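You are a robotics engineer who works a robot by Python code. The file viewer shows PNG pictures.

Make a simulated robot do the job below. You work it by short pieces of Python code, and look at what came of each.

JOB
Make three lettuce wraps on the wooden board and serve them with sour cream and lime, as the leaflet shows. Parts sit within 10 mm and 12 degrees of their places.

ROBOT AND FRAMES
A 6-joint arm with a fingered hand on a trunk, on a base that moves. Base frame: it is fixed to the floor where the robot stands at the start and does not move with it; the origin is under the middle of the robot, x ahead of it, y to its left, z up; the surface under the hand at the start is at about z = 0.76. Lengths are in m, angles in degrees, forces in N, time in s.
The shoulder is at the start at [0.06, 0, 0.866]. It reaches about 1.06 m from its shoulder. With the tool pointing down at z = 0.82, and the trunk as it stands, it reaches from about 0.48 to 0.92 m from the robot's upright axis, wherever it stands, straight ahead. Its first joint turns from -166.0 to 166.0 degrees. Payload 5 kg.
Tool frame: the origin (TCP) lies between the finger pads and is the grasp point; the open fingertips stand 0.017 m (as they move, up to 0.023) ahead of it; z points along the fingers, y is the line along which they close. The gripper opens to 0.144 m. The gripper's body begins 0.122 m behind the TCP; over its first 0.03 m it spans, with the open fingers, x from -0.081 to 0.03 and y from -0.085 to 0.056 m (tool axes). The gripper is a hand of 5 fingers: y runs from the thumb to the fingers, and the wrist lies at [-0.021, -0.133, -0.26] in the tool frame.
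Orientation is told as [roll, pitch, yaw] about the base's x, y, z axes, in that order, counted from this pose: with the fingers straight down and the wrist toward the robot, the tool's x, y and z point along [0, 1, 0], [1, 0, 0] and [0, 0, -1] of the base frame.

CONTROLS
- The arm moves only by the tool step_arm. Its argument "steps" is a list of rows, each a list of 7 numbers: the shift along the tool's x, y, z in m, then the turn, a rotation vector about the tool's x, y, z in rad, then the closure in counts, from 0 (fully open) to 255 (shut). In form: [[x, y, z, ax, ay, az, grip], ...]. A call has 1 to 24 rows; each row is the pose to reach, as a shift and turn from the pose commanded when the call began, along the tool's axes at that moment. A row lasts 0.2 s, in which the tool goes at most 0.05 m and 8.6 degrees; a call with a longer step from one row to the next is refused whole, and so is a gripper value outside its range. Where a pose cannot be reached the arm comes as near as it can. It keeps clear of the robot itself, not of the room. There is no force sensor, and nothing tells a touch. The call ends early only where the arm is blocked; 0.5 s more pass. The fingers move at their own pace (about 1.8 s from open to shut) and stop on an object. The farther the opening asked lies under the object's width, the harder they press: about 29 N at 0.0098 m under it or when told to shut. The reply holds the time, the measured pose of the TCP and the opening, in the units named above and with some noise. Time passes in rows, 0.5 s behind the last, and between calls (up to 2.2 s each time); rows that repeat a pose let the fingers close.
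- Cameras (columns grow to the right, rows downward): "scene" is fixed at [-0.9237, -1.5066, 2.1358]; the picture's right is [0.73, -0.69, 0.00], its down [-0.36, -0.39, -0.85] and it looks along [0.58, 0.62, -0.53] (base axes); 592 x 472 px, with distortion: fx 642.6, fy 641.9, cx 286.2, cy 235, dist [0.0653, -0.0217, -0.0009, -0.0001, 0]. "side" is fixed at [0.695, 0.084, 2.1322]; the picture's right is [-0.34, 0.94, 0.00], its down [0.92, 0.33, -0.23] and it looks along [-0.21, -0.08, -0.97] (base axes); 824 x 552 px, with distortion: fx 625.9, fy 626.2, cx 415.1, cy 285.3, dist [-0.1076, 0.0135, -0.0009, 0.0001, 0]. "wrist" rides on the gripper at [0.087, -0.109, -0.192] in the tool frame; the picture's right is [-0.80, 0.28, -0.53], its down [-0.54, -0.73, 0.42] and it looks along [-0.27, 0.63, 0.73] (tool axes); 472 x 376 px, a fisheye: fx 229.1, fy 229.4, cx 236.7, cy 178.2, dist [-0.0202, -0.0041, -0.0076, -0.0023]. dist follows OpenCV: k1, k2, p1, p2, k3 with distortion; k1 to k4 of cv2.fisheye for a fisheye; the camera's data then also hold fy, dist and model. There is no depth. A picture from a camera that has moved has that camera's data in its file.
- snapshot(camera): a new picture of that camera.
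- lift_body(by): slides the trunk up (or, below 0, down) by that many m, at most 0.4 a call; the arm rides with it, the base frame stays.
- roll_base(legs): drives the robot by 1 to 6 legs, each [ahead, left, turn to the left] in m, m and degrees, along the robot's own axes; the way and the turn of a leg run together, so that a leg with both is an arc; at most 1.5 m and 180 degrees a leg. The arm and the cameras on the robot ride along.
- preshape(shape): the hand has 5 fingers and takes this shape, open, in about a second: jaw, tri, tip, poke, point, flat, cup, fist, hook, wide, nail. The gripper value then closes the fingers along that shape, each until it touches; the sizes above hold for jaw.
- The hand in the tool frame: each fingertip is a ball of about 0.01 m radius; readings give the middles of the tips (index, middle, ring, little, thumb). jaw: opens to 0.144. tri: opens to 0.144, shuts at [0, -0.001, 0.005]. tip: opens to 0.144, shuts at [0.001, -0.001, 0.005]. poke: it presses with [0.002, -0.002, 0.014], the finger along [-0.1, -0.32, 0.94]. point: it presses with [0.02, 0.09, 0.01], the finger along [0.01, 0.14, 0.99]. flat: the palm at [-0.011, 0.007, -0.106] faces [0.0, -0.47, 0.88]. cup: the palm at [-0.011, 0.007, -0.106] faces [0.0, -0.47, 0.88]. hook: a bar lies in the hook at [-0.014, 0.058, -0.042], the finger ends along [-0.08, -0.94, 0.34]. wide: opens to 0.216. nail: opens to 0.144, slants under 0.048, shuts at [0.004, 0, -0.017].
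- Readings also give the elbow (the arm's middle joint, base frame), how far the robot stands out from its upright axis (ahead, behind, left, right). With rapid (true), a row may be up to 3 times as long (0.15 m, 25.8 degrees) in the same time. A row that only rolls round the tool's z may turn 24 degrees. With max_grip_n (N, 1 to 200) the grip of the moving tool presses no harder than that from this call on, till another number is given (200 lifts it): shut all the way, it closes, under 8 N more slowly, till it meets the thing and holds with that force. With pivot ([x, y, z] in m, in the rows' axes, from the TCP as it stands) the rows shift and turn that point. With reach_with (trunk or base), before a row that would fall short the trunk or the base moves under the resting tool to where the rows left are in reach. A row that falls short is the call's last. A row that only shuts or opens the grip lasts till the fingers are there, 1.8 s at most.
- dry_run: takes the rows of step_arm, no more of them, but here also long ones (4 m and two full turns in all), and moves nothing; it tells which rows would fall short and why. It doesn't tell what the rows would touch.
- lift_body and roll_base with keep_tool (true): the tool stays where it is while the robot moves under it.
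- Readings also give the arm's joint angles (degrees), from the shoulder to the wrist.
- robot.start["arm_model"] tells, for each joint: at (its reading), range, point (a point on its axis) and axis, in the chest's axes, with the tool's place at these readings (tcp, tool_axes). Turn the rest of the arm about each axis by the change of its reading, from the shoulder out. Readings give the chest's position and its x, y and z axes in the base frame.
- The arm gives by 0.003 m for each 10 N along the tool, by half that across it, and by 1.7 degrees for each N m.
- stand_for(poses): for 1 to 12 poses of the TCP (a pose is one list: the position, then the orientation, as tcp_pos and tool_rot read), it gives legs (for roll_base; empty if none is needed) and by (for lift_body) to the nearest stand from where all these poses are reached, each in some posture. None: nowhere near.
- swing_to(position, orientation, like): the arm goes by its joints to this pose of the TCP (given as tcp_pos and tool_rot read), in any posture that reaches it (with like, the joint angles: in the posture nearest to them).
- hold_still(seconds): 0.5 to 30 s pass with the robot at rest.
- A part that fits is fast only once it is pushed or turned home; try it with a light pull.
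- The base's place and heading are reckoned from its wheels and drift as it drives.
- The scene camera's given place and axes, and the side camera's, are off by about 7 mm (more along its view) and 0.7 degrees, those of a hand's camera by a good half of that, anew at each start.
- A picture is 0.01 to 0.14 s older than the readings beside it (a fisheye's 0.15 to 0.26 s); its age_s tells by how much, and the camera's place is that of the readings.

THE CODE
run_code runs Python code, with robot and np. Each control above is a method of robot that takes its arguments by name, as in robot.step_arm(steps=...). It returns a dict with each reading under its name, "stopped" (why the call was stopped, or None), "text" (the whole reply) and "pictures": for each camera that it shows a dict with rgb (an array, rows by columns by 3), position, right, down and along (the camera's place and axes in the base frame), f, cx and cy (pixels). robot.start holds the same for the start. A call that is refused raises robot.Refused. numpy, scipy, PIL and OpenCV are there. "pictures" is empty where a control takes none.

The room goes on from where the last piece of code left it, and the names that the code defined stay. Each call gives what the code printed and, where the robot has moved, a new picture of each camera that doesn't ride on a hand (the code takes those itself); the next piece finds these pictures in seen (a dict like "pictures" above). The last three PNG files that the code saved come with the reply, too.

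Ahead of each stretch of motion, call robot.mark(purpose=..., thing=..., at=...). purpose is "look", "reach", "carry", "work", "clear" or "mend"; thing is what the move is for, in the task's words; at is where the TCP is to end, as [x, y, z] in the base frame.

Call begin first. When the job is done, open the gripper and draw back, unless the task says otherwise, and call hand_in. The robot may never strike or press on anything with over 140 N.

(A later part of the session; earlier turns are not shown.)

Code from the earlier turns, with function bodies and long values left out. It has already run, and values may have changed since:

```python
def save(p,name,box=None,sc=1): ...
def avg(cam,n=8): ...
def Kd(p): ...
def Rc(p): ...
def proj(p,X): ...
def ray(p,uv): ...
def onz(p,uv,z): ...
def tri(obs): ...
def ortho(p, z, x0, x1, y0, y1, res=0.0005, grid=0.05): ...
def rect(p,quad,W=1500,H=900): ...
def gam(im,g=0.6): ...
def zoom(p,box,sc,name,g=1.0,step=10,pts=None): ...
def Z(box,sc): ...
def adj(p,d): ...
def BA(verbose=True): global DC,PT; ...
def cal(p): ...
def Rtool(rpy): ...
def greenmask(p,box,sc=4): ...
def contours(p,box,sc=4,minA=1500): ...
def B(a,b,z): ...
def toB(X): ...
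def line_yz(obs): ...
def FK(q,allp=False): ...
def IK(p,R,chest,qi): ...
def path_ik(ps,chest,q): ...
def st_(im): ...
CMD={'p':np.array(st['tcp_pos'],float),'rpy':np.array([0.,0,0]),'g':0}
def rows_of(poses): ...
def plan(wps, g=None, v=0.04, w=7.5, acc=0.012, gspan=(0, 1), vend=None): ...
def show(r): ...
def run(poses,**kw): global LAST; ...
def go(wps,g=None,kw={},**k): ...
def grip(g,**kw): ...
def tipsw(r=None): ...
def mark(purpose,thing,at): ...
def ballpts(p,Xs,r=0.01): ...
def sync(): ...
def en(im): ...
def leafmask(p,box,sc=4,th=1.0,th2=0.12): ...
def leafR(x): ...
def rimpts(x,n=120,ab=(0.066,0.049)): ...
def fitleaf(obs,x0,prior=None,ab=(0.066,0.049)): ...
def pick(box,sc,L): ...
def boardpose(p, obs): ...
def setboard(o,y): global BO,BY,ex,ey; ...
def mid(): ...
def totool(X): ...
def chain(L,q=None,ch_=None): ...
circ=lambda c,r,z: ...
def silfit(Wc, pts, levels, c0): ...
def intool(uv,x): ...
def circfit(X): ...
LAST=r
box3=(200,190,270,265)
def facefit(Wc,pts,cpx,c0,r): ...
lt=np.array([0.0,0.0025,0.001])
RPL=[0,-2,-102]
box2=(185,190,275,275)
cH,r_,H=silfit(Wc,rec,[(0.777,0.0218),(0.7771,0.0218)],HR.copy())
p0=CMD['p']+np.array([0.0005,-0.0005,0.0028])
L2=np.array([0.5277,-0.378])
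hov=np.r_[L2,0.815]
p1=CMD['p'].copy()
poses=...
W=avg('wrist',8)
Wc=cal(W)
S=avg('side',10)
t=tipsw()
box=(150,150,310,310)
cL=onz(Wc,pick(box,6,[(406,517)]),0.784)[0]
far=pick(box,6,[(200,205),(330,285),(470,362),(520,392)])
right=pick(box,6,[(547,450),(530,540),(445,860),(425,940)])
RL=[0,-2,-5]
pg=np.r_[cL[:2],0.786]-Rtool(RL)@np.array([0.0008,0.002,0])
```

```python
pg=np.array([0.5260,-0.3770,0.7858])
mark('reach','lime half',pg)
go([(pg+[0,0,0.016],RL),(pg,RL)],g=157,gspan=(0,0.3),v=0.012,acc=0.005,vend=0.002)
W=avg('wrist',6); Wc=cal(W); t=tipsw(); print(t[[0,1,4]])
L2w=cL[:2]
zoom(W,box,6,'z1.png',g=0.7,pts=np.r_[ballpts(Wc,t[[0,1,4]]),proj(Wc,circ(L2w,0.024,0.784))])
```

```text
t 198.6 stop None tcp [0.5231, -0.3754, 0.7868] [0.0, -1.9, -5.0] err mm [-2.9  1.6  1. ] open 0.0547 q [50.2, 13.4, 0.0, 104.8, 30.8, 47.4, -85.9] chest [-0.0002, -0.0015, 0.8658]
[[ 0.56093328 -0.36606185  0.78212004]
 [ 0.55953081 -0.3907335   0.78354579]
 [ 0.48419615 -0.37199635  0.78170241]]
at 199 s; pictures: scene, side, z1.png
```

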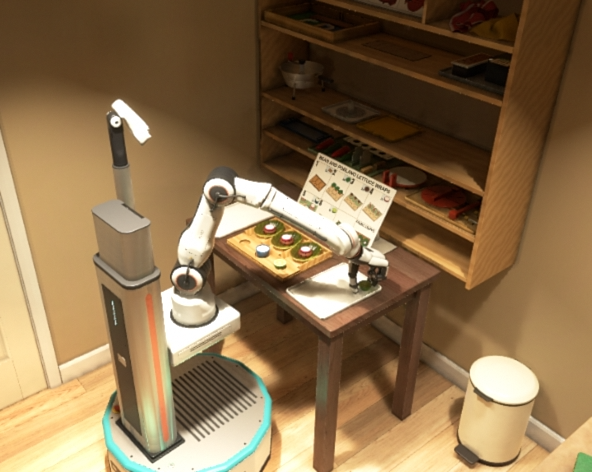

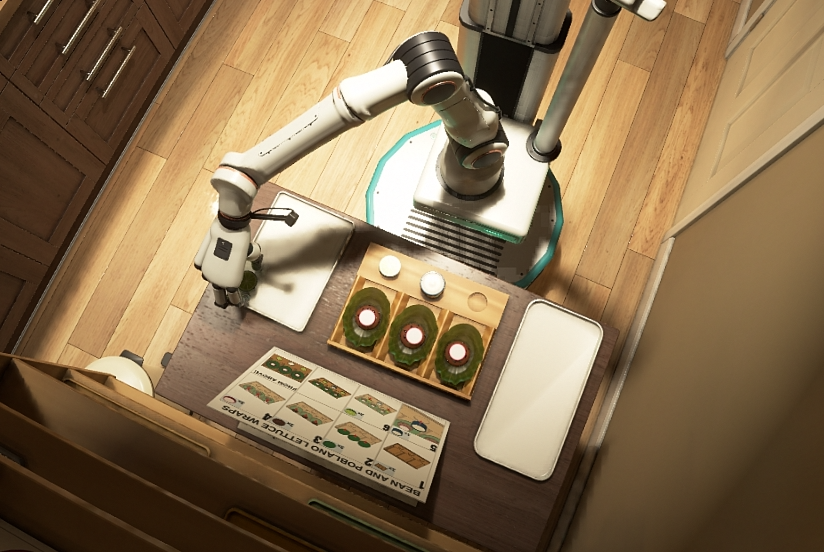

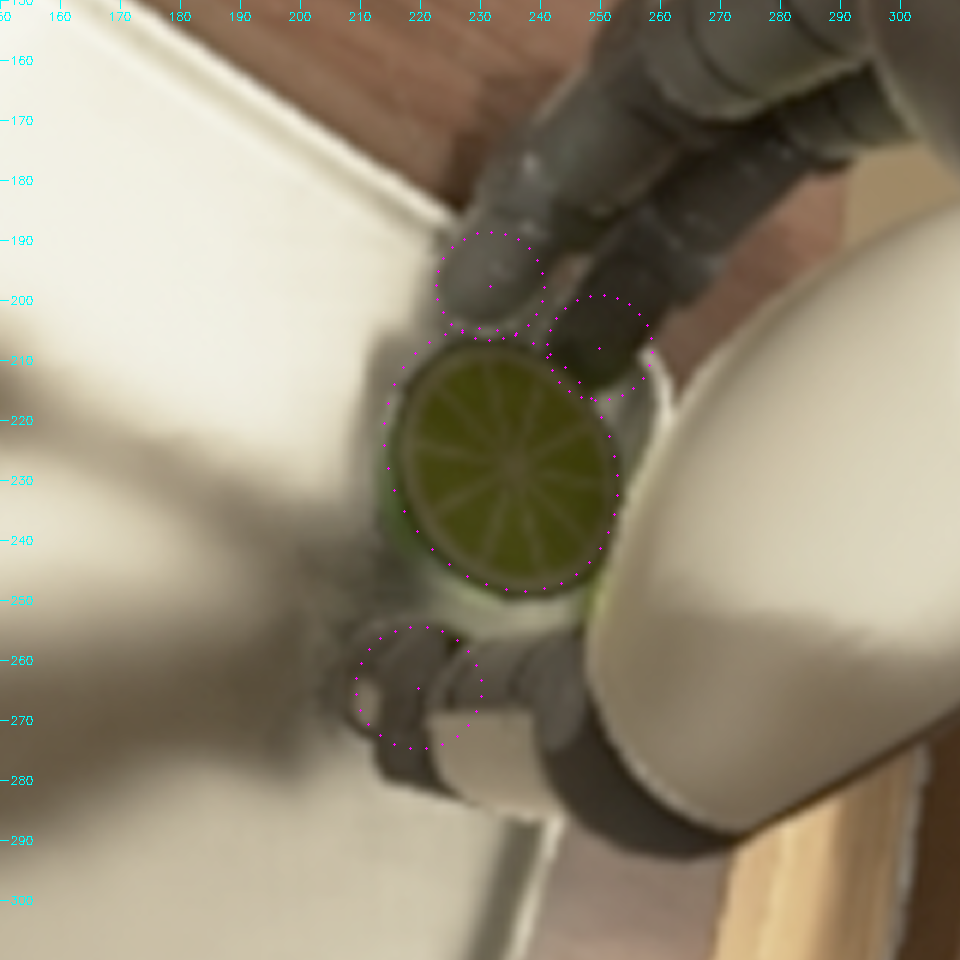

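```python
p0=CMD['p']+[0.002,0,-0.001]
run([(p0,RL,167),(p0,RL,205)],max_grip_n=5)
W=avg('wrist',6); Wc=cal(W); t=tipsw(); print(t[[0,1,4]],LAST['fingertips'])
zoom(W,box3,13,'z2.png',g=0.6)
if 0.037<LAST['opening']<0.048:
    p0=CMD['p'].copy(); Pg=np.array(LAST['tcp_pos'])
    mark('carry','lime half',B(0,0.106,0.796))
    run([(p0+[0,0,z],RL,205) for z in (0.003,0.009,0.017,0.027,0.038)])
    W=avg('wrist',10); Wc=cal(W); t=tipsw(); print(t[[0,1,4]],LAST['fingertips'])
    dP=np.array(LAST['tcp_pos'])-Pg
    zoom(W,box3,13,'z1.png',g=0.6)
```

```text
t 199.9 stop None tcp [0.5258, -0.3767, 0.7852] [0.0, -1.9, -5.0] err mm [-2.2  0.3  0.4] open 0.0373 q [50.0, 13.7, 0.0, 104.5, 30.8, 47.2, -85.7] chest [-0.0002, -0.0016, 0.8658]
[[ 0.55494473 -0.3666017   0.78103115]
 [ 0.55460054 -0.39056289  0.77968828]
 [ 0.49601583 -0.37459613  0.78030749]] [[0.0126, 0.028, 0.0051], [-0.0113, 0.0297, 0.0065], [-0.0346, -0.0101, -0.0849], [-0.0503, -0.01, -0.0938], [-0.0005, -0.03, 0.0039]]
t 201.4 stop None tcp [0.5273, -0.3772, 0.8241] [-0.1, -1.9, -5.0] err mm [-0.7 -0.2  1.3] open 0.0368 q [49.9, 11.7, 0.0, 101.3, 25.7, 51.7, -81.8] chest [-0.0001, -0.0016, 0.8657]
[[ 0.55655753 -0.36742377  0.81871368]
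 [ 0.55609891 -0.39107411  0.818608  ]
 [ 0.49798351 -0.37494592  0.81762216]] [[0.0123, 0.0281, 0.0063], [-0.0113, 0.0297, 0.0065], [-0.0352, -0.0068, -0.0898], [-0.0512, -0.0087, -0.0978], [-0.0003, -0.0296, 0.0055]]
at 201 s; pictures: scene, side, z2.png, z1.png
```

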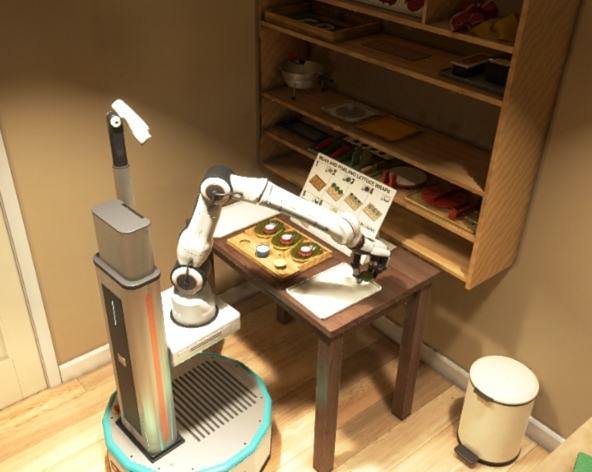

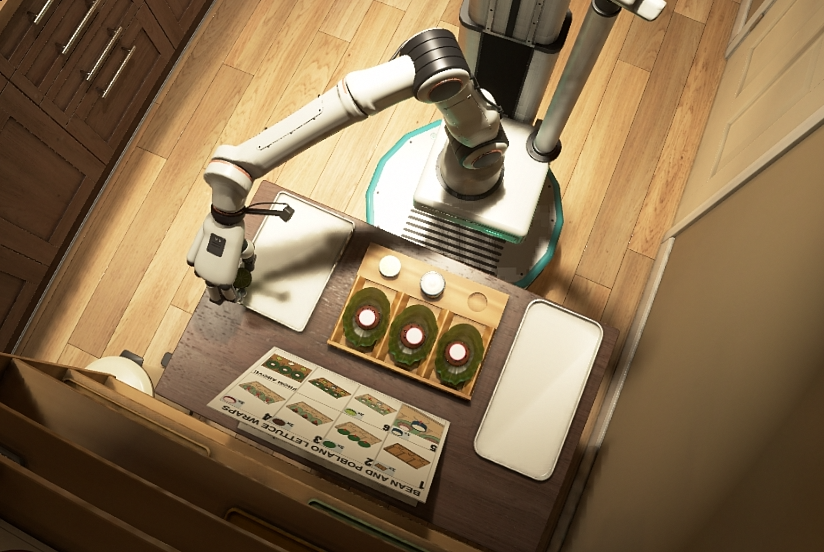

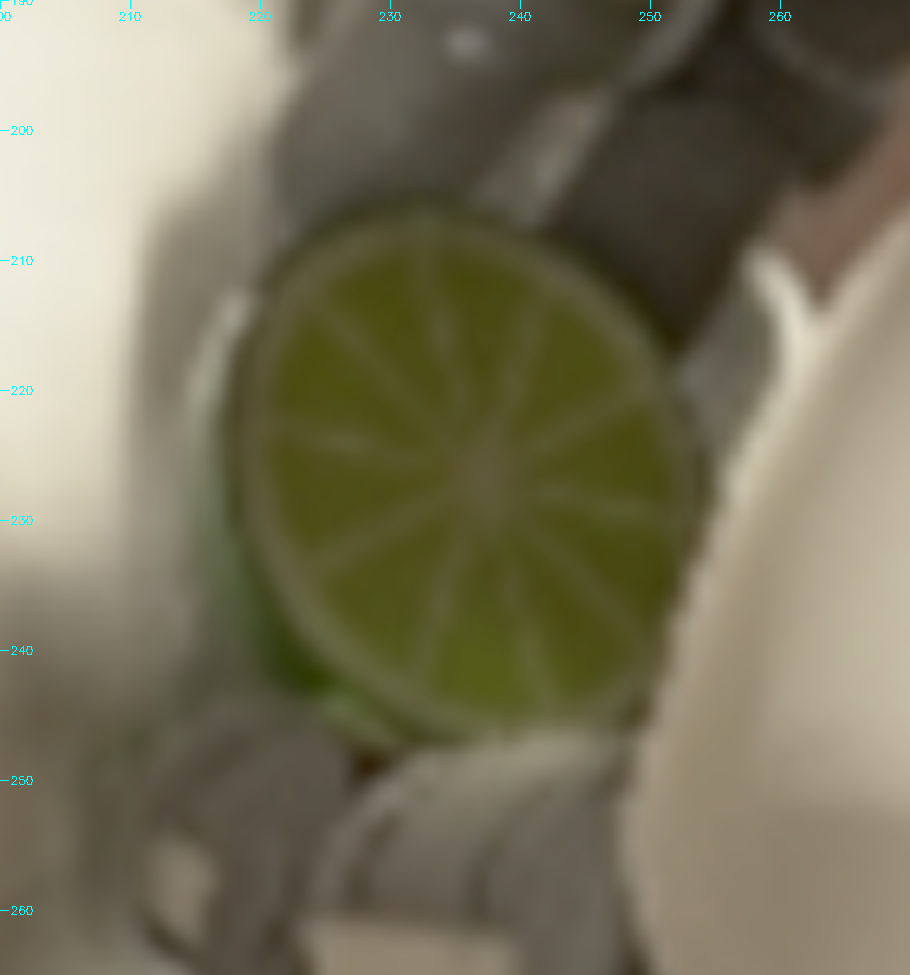

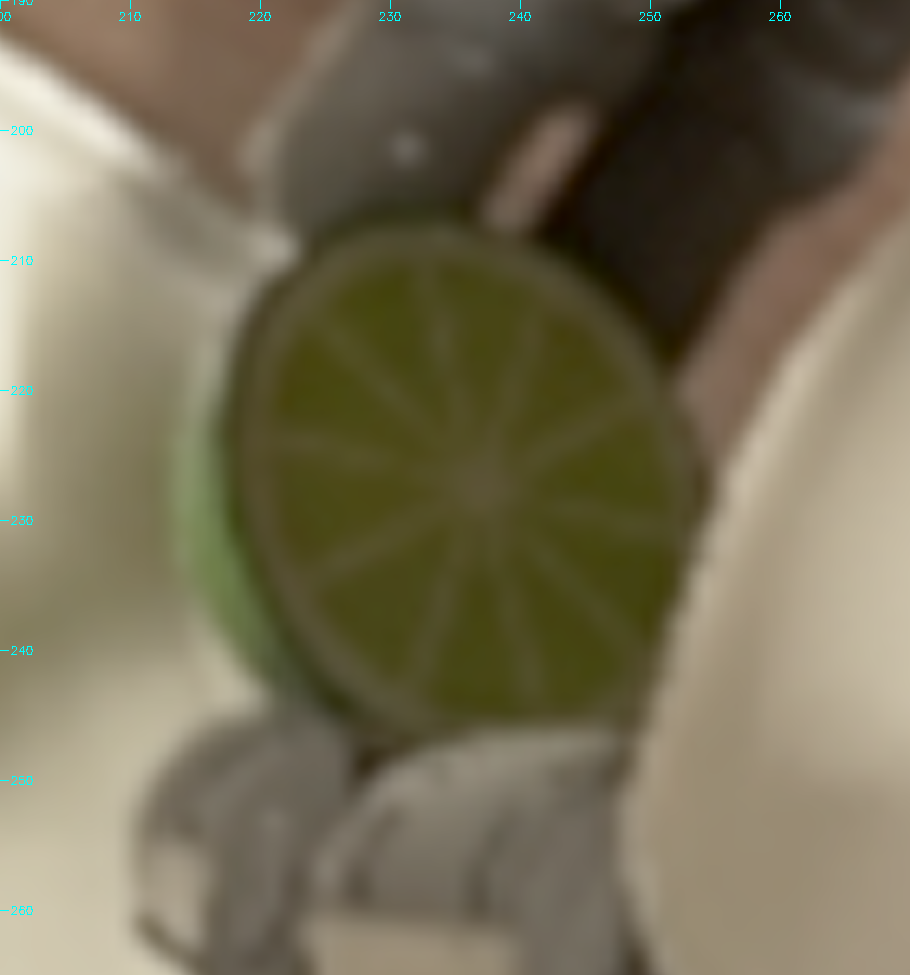

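```python
RPL=[0,-2,-80]
HL=B(0,0.106,0.777)[:2]
pPl=np.r_[HL+[0.0005,0],0.795]-Rtool(RPL)@lt; print(pPl)
hov=pPl+[0,0,0.020]
mark('carry','lime half',pPl)
wps=[(np.array([0.518,-0.345,0.852]),[0,-2,-14]),(np.array([0.455,-0.12,0.868]),[0,-2,-60]),(np.array([0.404,0.098,0.852]),[0,-2,-79]),(hov,RPL)]
chain([(str(i),p,r) for i,(p,r) in enumerate(wps)])
poses=plan(wps,v=0.04,w=7,acc=0.009)
tx=robot.dry_run(steps=rows_of(poses+[(pPl,RPL,205)]))['text']; print(tx[:30],len(poses))
assert tx.startswith('every row')
run(poses)
W=avg('wrist',10); Wc=cal(W)
zoom(W,box2,10,'z1.png',g=0.7,pts=proj(Wc,circ(HL,0.0218,0.777)))
save(W,'z3.png',sc=2)
```

```text
[0.39761543 0.12395398 0.79591214]
0          [  0.  -2. -14.] [ 46.   3.   0. 108.  20.  46. -64.] err 0.0000 mar 39 min 39
1          [  0.  -2. -60.] [  1. -22.   0. 130. -58.  67.  58.] err 0.0000 mar 17 min 17
2          [  0.  -2. -79.] [-39.  -9.   0. 121. -69. 108.  90.] err 0.0000 mar 26 min 17
3          [  0.  -2. -80.] [-42.  -5.   0. 122. -66. 105.  98.] err 0.0000 mar 25 min 25
every row is in reach
fingerti 19
t 206.2 stop None tcp [0.3977, 0.1241, 0.8171] [0.0, -1.9, -80.1] err mm [0.1 0.1 1.2] open 0.0366 q [-41.7, -5.4, 0.0, 121.9, -65.6, 105.4, 97.0] chest [0.0003, 0.0016, 0.8656]
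at 206 s; pictures: scene, side, z1.png, z3.png
```

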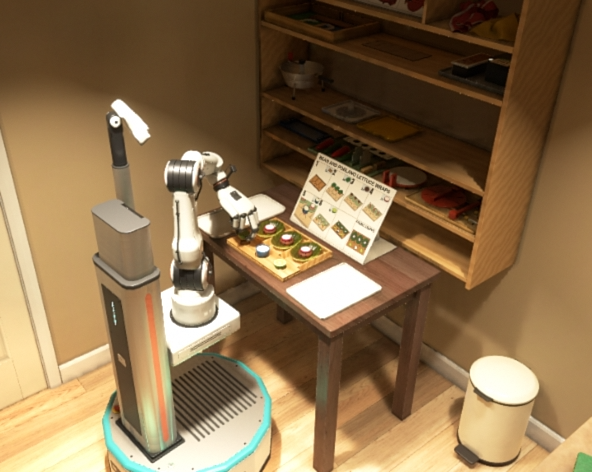

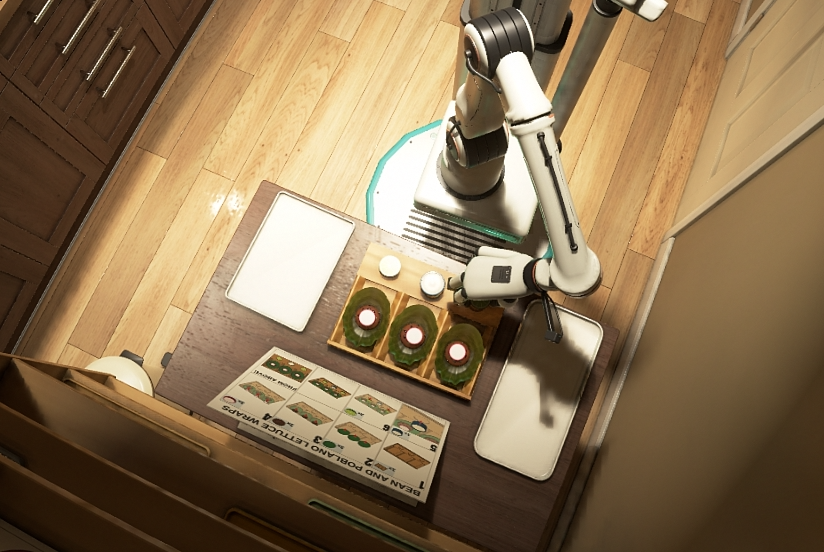

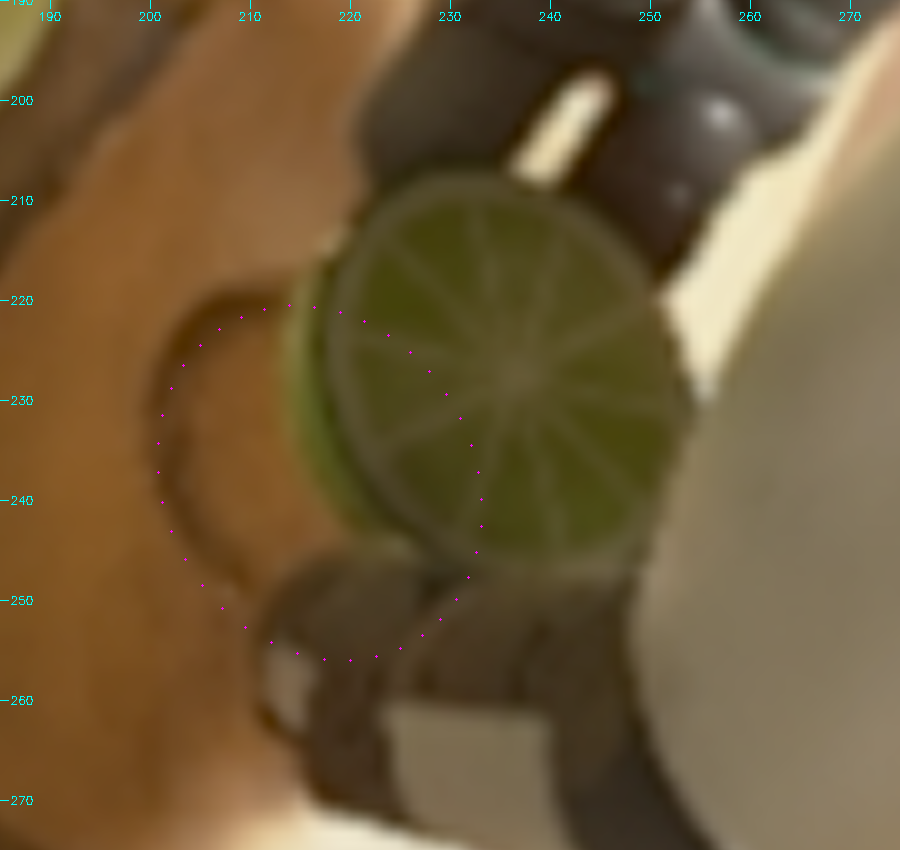

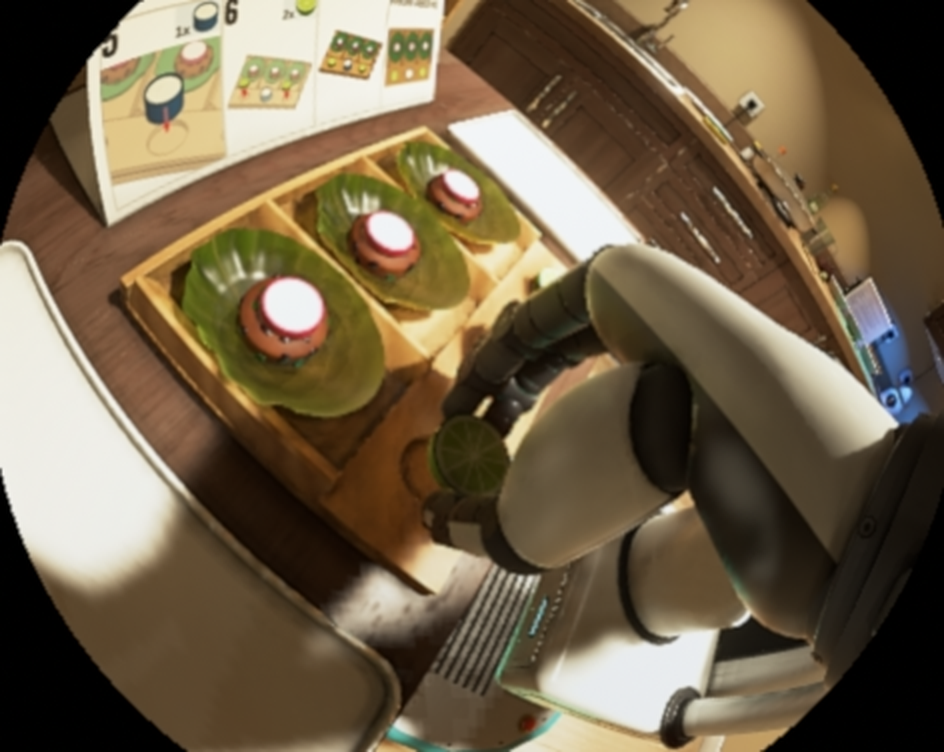

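```python
W_hl=Wc
rec=pick(box2,10,[(145,430),(155,365),(190,310),(260,283),(152,490),(185,555),(240,605)])
cH,r_,H=silfit(Wc,rec,[(0.778,0.0218),(0.7781,0.0218)],HL.copy()); print(cH,r_)
P=np.array(LAST['tcp_pos'])
cL=onz(Wc,pick(box2,10,[(515,373)]),P[2]-0.001)[0]; print(cL, P+Rtool(LAST['tool_rot'])@lt)
d=cH-cL[:2]; print(d)
assert np.linalg.norm(d)<0.006
sync()
pPl=np.r_[CMD['p'][:2]+d*0.6+[-0.0003,-0.0012],0.7965]
mark('carry','lime half',pPl)
go([(pPl+[0,0,0.009],RPL),(pPl,RPL)],v=0.008,acc=0.004,vend=0.001)
W=avg('wrist',8); Wc=cal(W); print(tipsw()[[0,1,4]],LAST['fingertips'])
zoom(W,box2,10,'z1.png',g=0.6,pts=proj(Wc,circ(cH,0.0218,0.778)))
S=avg('side',10)
save(gam(ortho(cal(S),0.785,0.34,0.47,-0.02,0.19,0.0002),0.7),'z2.png')
```

```text
[0.40089857 0.12031518] [ 0.2 -0.  -0.3  0.3 -0.  -0.   0.1]
[0.39747701 0.11912125 0.8161    ] [0.39813529 0.12160592 0.81618344]
[0.00342156 0.00119393]
t 207.7 stop None tcp [0.3982, 0.1244, 0.799] [0.0, -1.9, -80.1] err mm [-1.3  0.8  2.5] open 0.0366 q [-41.5, -4.1, 0.0, 123.4, -64.2, 101.9, 100.1] chest [0.0002, 0.0015, 0.8656]
[[0.41518131 0.09864261 0.79363512]
 [0.3922088  0.09300324 0.79348828]
 [0.39287074 0.153772   0.79400754]] [[0.0123, 0.0281, 0.0063], [-0.0113, 0.0297, 0.0065], [-0.0352, -0.0072, -0.0908], [-0.0512, -0.0087, -0.0978], [-0.0002, -0.03, 0.004]]
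at 208 s; pictures: scene, side, z1.png, z2.png
```

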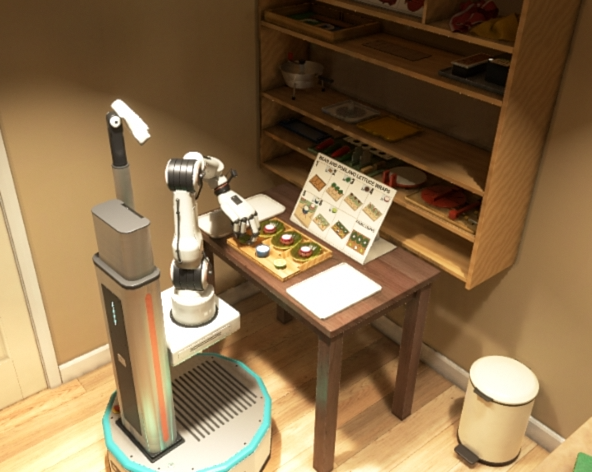

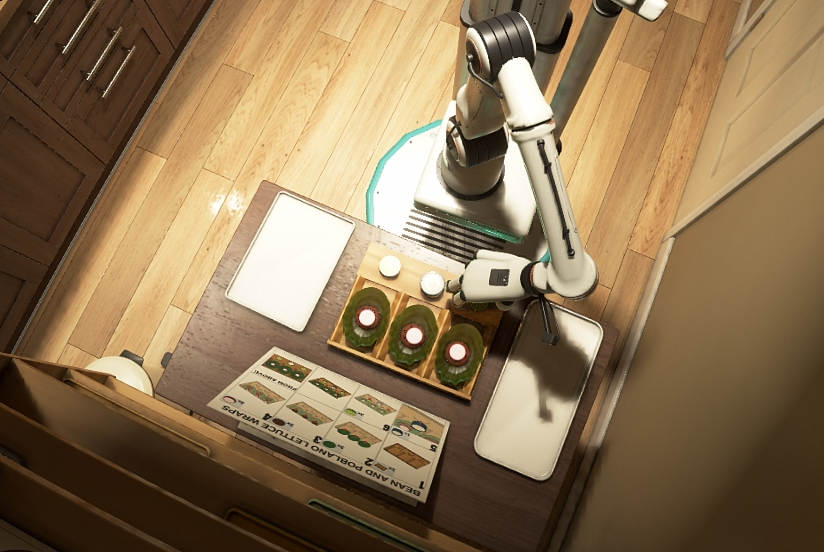

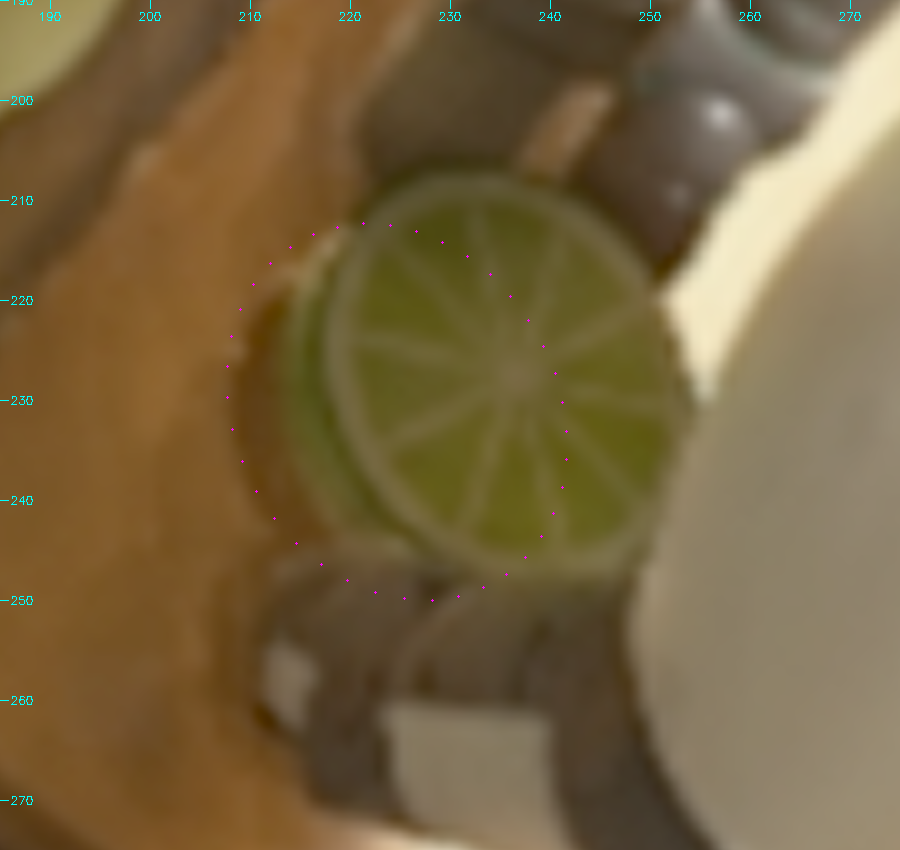

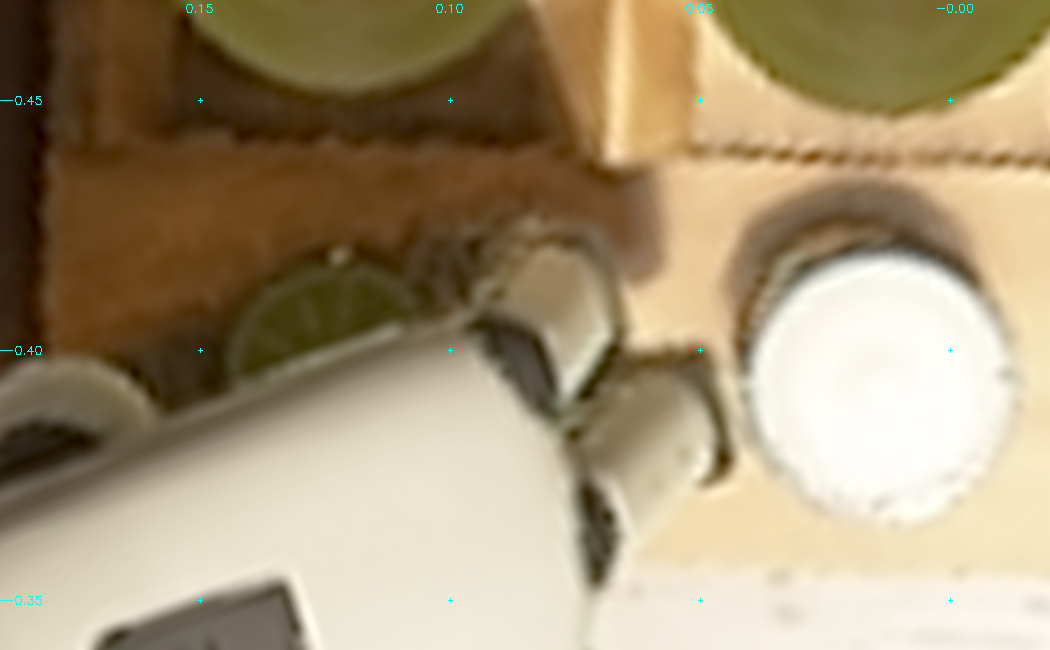

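```python
p0=CMD['p']+np.array([0.0003,-0.0005,0.0012])
mark('clear','lime half',p0+[0,0,0.028])
run([(p0,RPL,184),(p0+[0,0,0.0005],RPL,173),(p0+[0,0,0.001],RPL,162),(p0+[0,0,0.002],RPL,152),(p0+[0,0,0.005],RPL,148),(p0+[0,0,0.014],RPL,148),(p0+[0,0,0.028],RPL,148)])
W=avg('wrist',10); Wc=cal(W); print(tipsw()[[0,1,4]])
W_l2=Wc
zoom(W,box2,10,'z1.png',g=0.6,pts=np.r_[proj(Wc,circ(cH,0.0218,0.778)),proj(Wc,circ(cH,0.0225,0.794))])
chain([('a',(0.395,0.13,0.90),[0,0,-78]),('b',(0.34,0.17,1.02),[0,0,-66])])
```

```text
t 210.4 stop None tcp [0.3986, 0.1238, 0.8266] [0.0, -1.9, -80.1] err mm [-1.2  0.7  0.9] open 0.0597 q [-41.5, -5.8, 0.0, 121.0, -66.3, 106.7, 95.7] chest [0.0003, 0.0016, 0.8655]
[[0.41829397 0.08657119 0.82242592]
 [0.39371377 0.08258226 0.82231602]
 [0.39144126 0.16481775 0.82101642]]
a          [  0.   0. -78.] [-42. -10.   0. 114. -71. 118.  83.] err 0.0000 mar 33 min 27
b          [  0.   0. -66.] [-54. -16.   0. 102. -90. 143.  57.] err 0.0000 mar 21 min 21
at 210 s; pictures: scene, side, z1.png
```

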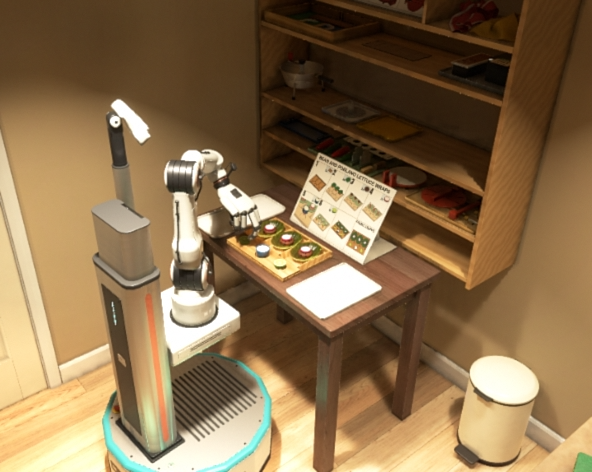

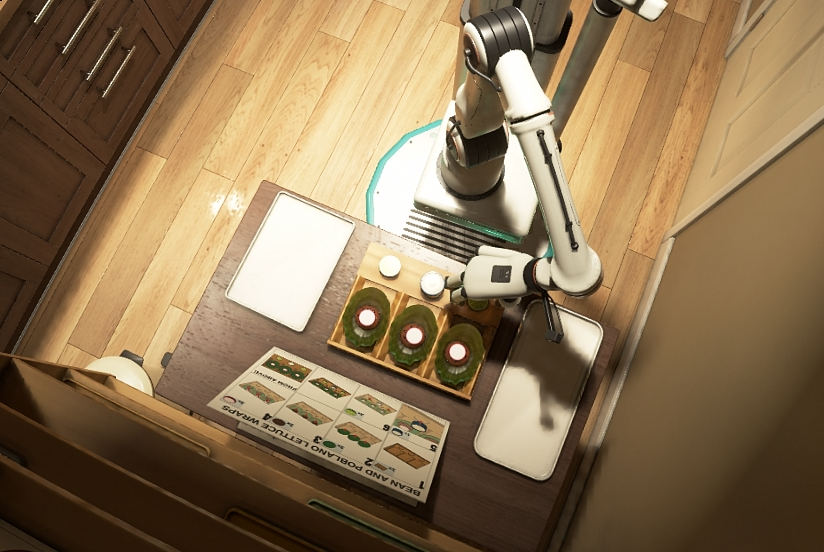

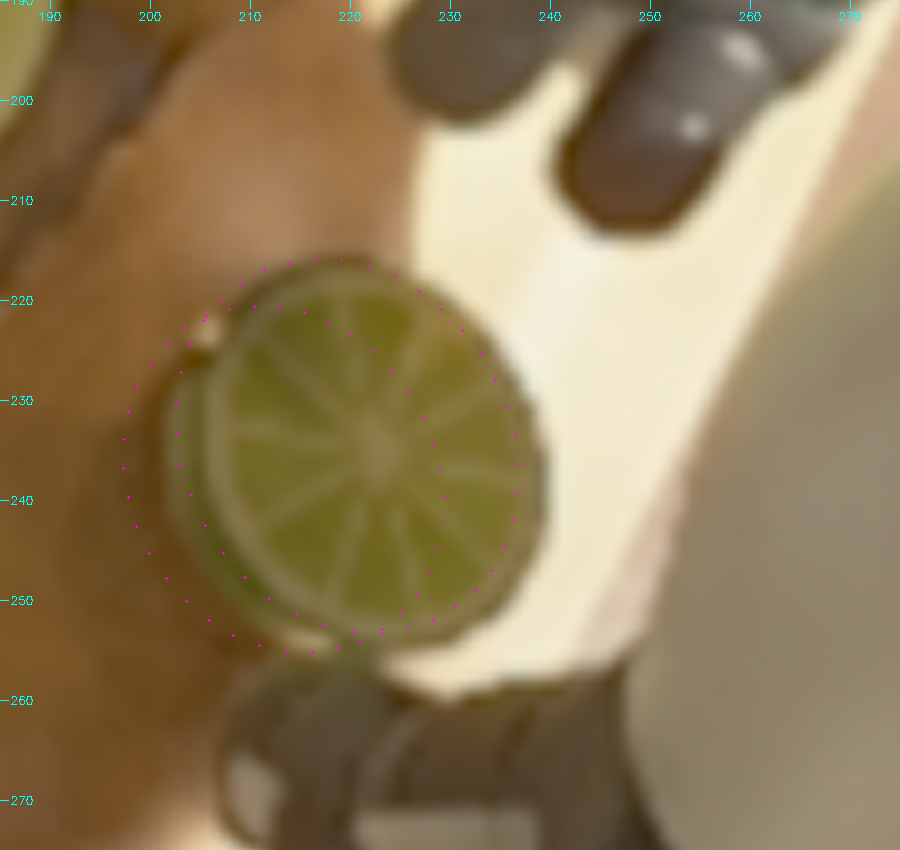

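```python
end=np.array([0.345,0.185,0.99])
mark('clear','lime half',end)
poses=plan([(CMD['p']+[-0.002,0.003,0.045],[0,-1,-78]),(end,[0,0,-62])],g=0,gspan=(0.15,1),v=0.035,acc=0.012)
tx=robot.dry_run(steps=rows_of(poses))['text']; print(tx[:30],len(poses))
assert tx.startswith('every row')
run(poses)
S=avg('side',16); Sc=avg('scene',16); W=avg('wrist',12)
save(gam(ortho(cal(S),0.795,0.34,0.62,-0.17,0.2,0.0003),1.1),'z1.png')
uv=proj(cal(Sc),B(0.06,0,0.79)[None])[0]
zoom(Sc,(int(uv[0]-60),int(uv[1]-40),int(uv[0]+60),int(uv[1]+40)),10,'z2.png',g=1.1,step=0)
save(W,'z3.png',sc=2.4)
```

```text
every row is in reach
fingerti 8
t 212.5 stop None tcp [0.3439, 0.1849, 0.9911] [0.3, 0.1, -61.7] err mm [-1.1 -0.1  1.1] open 0.1318 q [-55.3, -15.5, 0.0, 106.1, -82.9, 133.1, 63.7] chest [0.0001, 0.0015, 0.8655]
at 222 s; pictures: scene, side, z1.png, z2.png, z3.png
```

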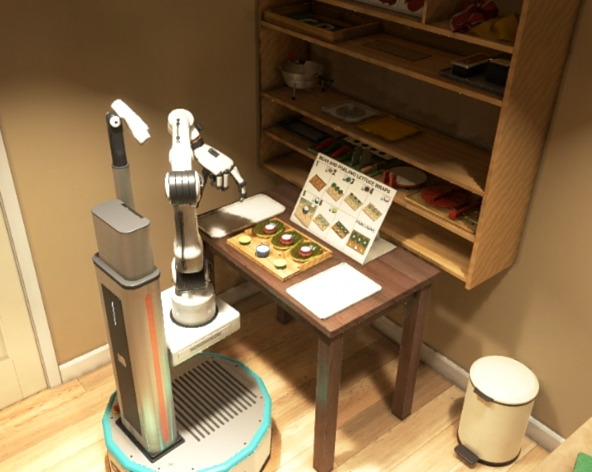

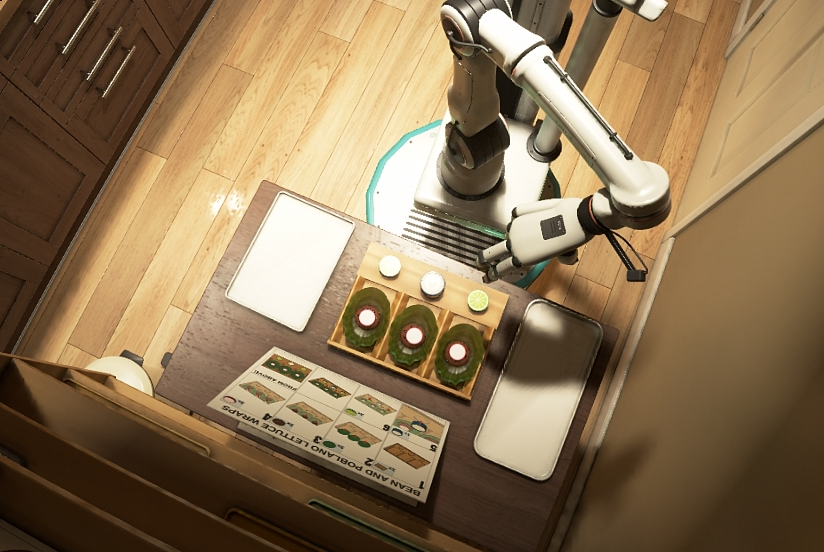

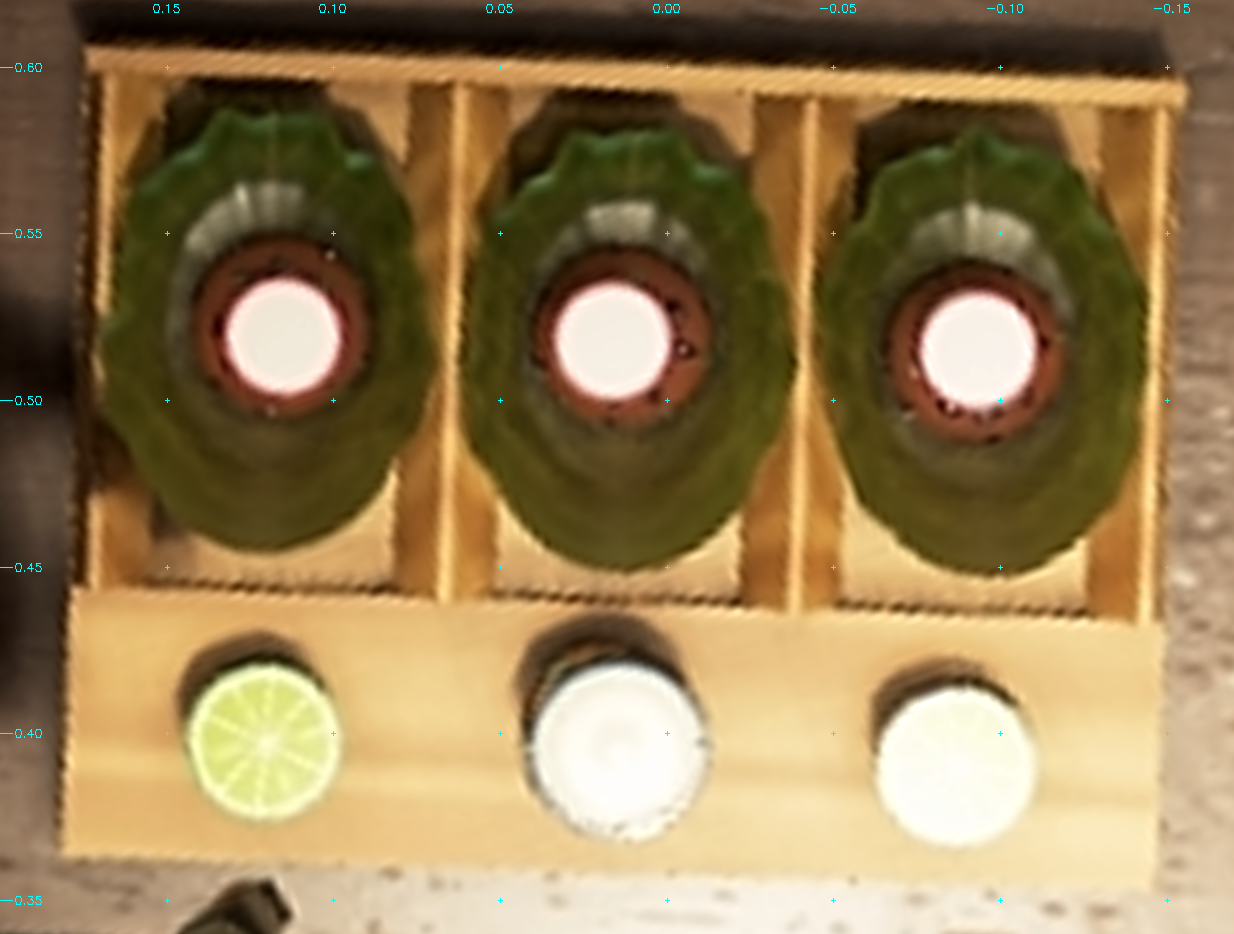

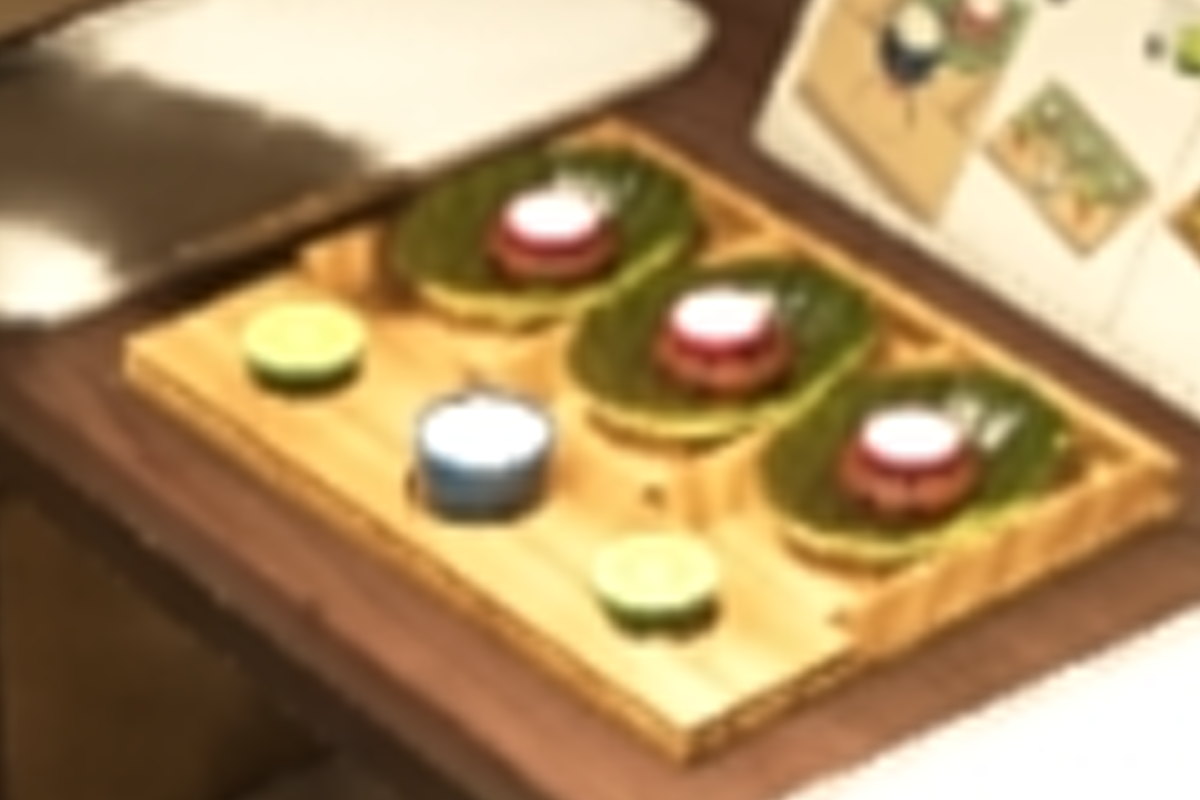

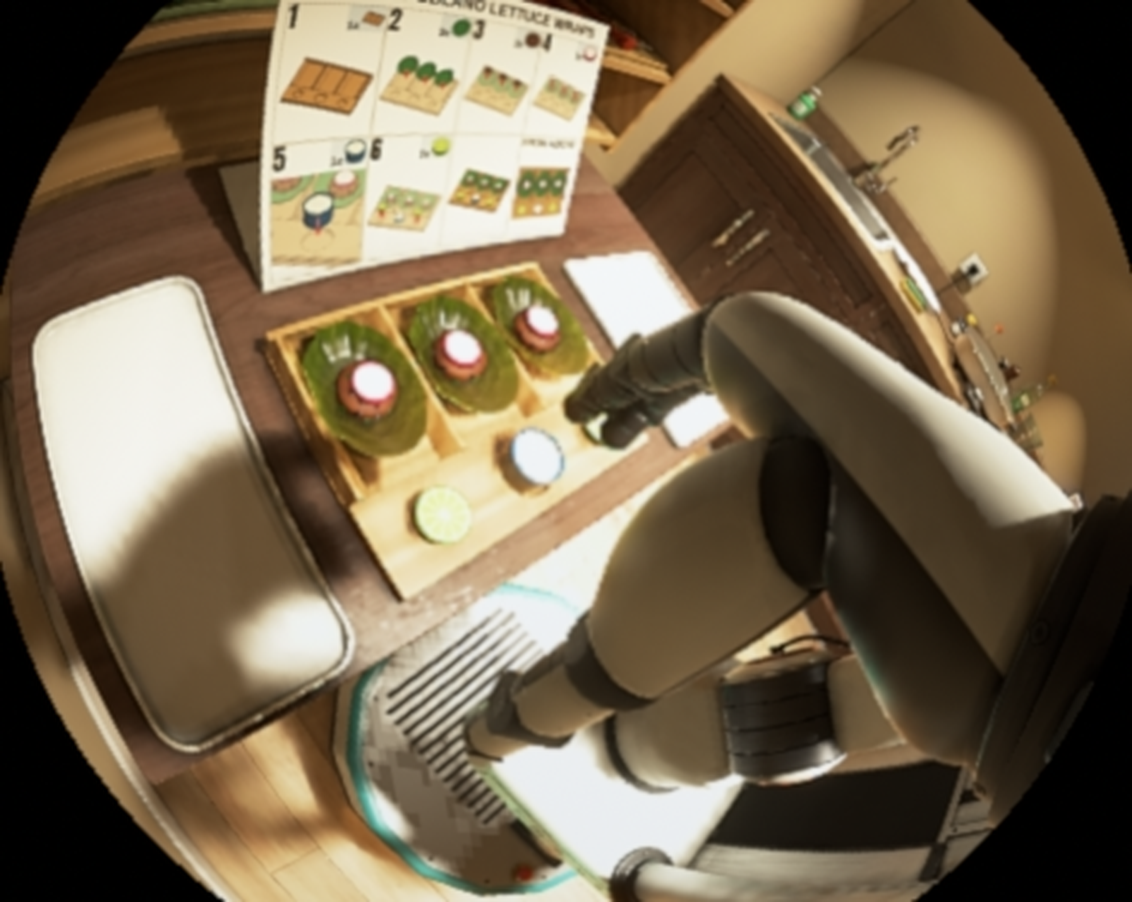

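```python
Sx=cal(S)
def opx(c,r,z):
    X0=np.array([[0.62-r*0.0003,0.2-c*0.0003,0.795]]); return onz(Sx,proj(Sx,X0),z)[0]
items={'leaf L':((270,331),0.795,(0.121,0.106)),'leaf M':((626,351),0.795,(0.121,0)),'leaf R':((981,352),0.795,(0.121,-0.106)),
'patty L':((283,328),0.792,(0.121,0.106)),'patty M':((624,337),0.792,(0.121,0)),'patty R':((976,352),0.792,(0.121,-0.106)),
'radish L':((283,336),0.80,(0.121,0.106)),'radish M':((613,340),0.80,(0.121,0)),'radish R':((978,349),0.80,(0.121,-0.106)),
'cup':((619,748),0.802,(0,0)),'lime L':((264,742),0.794,(0,0.106)),'lime R':((956,766),0.794,(0,-0.106))}
for k,((c,r),z,t) in items.items():
    X=opx(c,r,z); d=X[:2]-B(t[0],t[1],z)[:2]; print('%-9s'%k,np.round(X[:2],4),'off mm',np.round(d*1000,1),round(float(np.linalg.norm(d))*1000,1))
# level check: draw level circles over the scene picture
Scc=cal(Sc); pts=[]
for k,rad in (('lime L',0.024),('lime R',0.024),('cup',0.027),('radish L',0.018),('radish M',0.018),('radish R',0.018)):
    (c,r),z,t=items[k]; pts.append(proj(Scc,circ(opx(c,r,z),rad,z)))
zoom(Sc,(int(uv[0]-45),int(uv[1]-28),int(uv[0]+45),int(uv[1]+30)),14,'z2.png',g=1.4,step=0,pts=np.concatenate(pts))
S0=robot.start['pictures']['side']['rgb']
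save(np.hstack([S0[150:520,140:640],S['rgb'][150:520,140:640]]),'z1.png',sc=1.4)
```

```text
leaf L    [0.5207 0.119 ] off mm [2.2 1.4] 2.6
leaf M    [0.5147 0.0122] off mm [-0.4  0.5] 0.7
leaf R    [ 0.5144 -0.0943] off mm [ 2.6 -0. ] 2.6
patty L   [0.5212 0.1152] off mm [ 2.7 -2.5] 3.7
patty M   [0.5185 0.0126] off mm [3.4 1. ] 3.5
patty R   [ 0.514  -0.0932] off mm [2.2 1.1] 2.5
radish L  [0.5199 0.115 ] off mm [ 1.4 -2.6] 3.0
radish M  [0.5187 0.0164] off mm [3.5 4.7] 5.9
radish R  [ 0.516  -0.0927] off mm [4.2 1.5] 4.5
cup       [0.3972 0.0147] off mm [ 3.  -0.8] 3.1
lime L    [0.3972 0.1208] off mm [-0.4 -0.6] 0.7
lime R    [ 0.39   -0.0869] off mm [-0.9  3.5] 3.6
at 222 s; pictures: z2.png, z1.png
```

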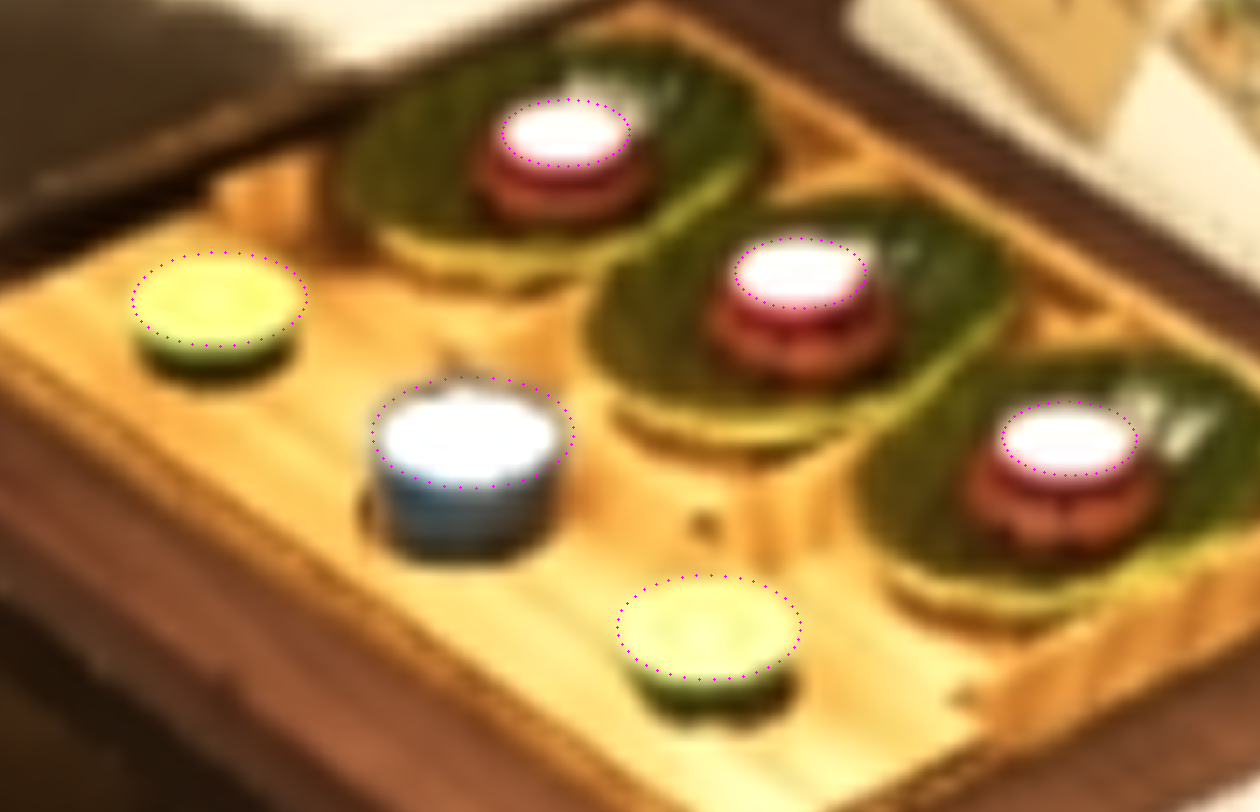

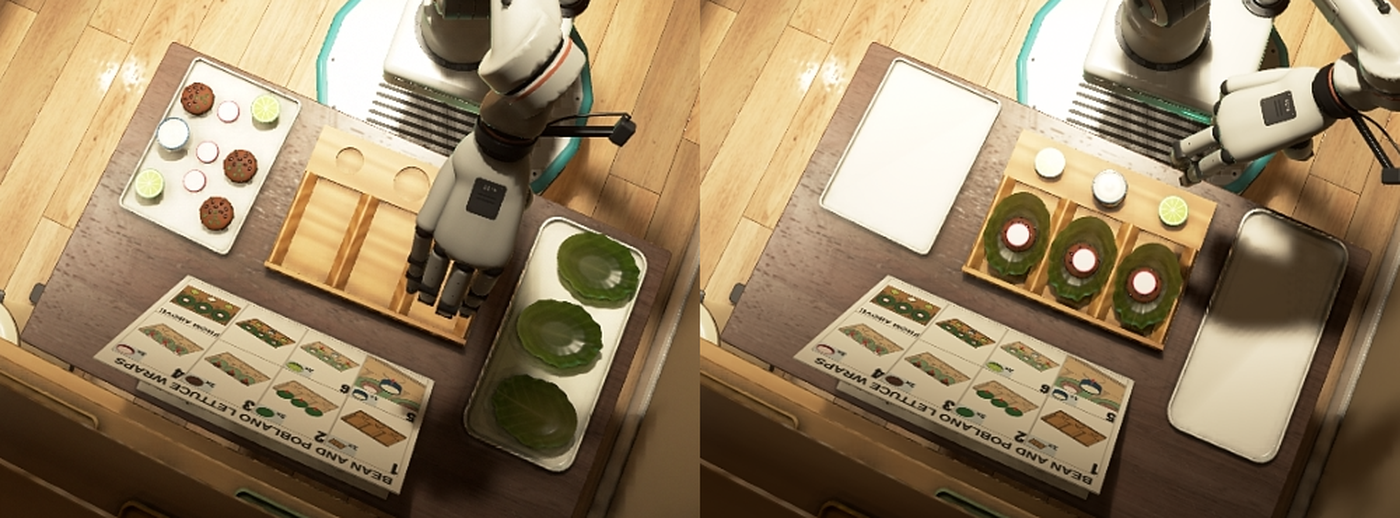

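Request:
hand_in()

```text
Handed in.
```

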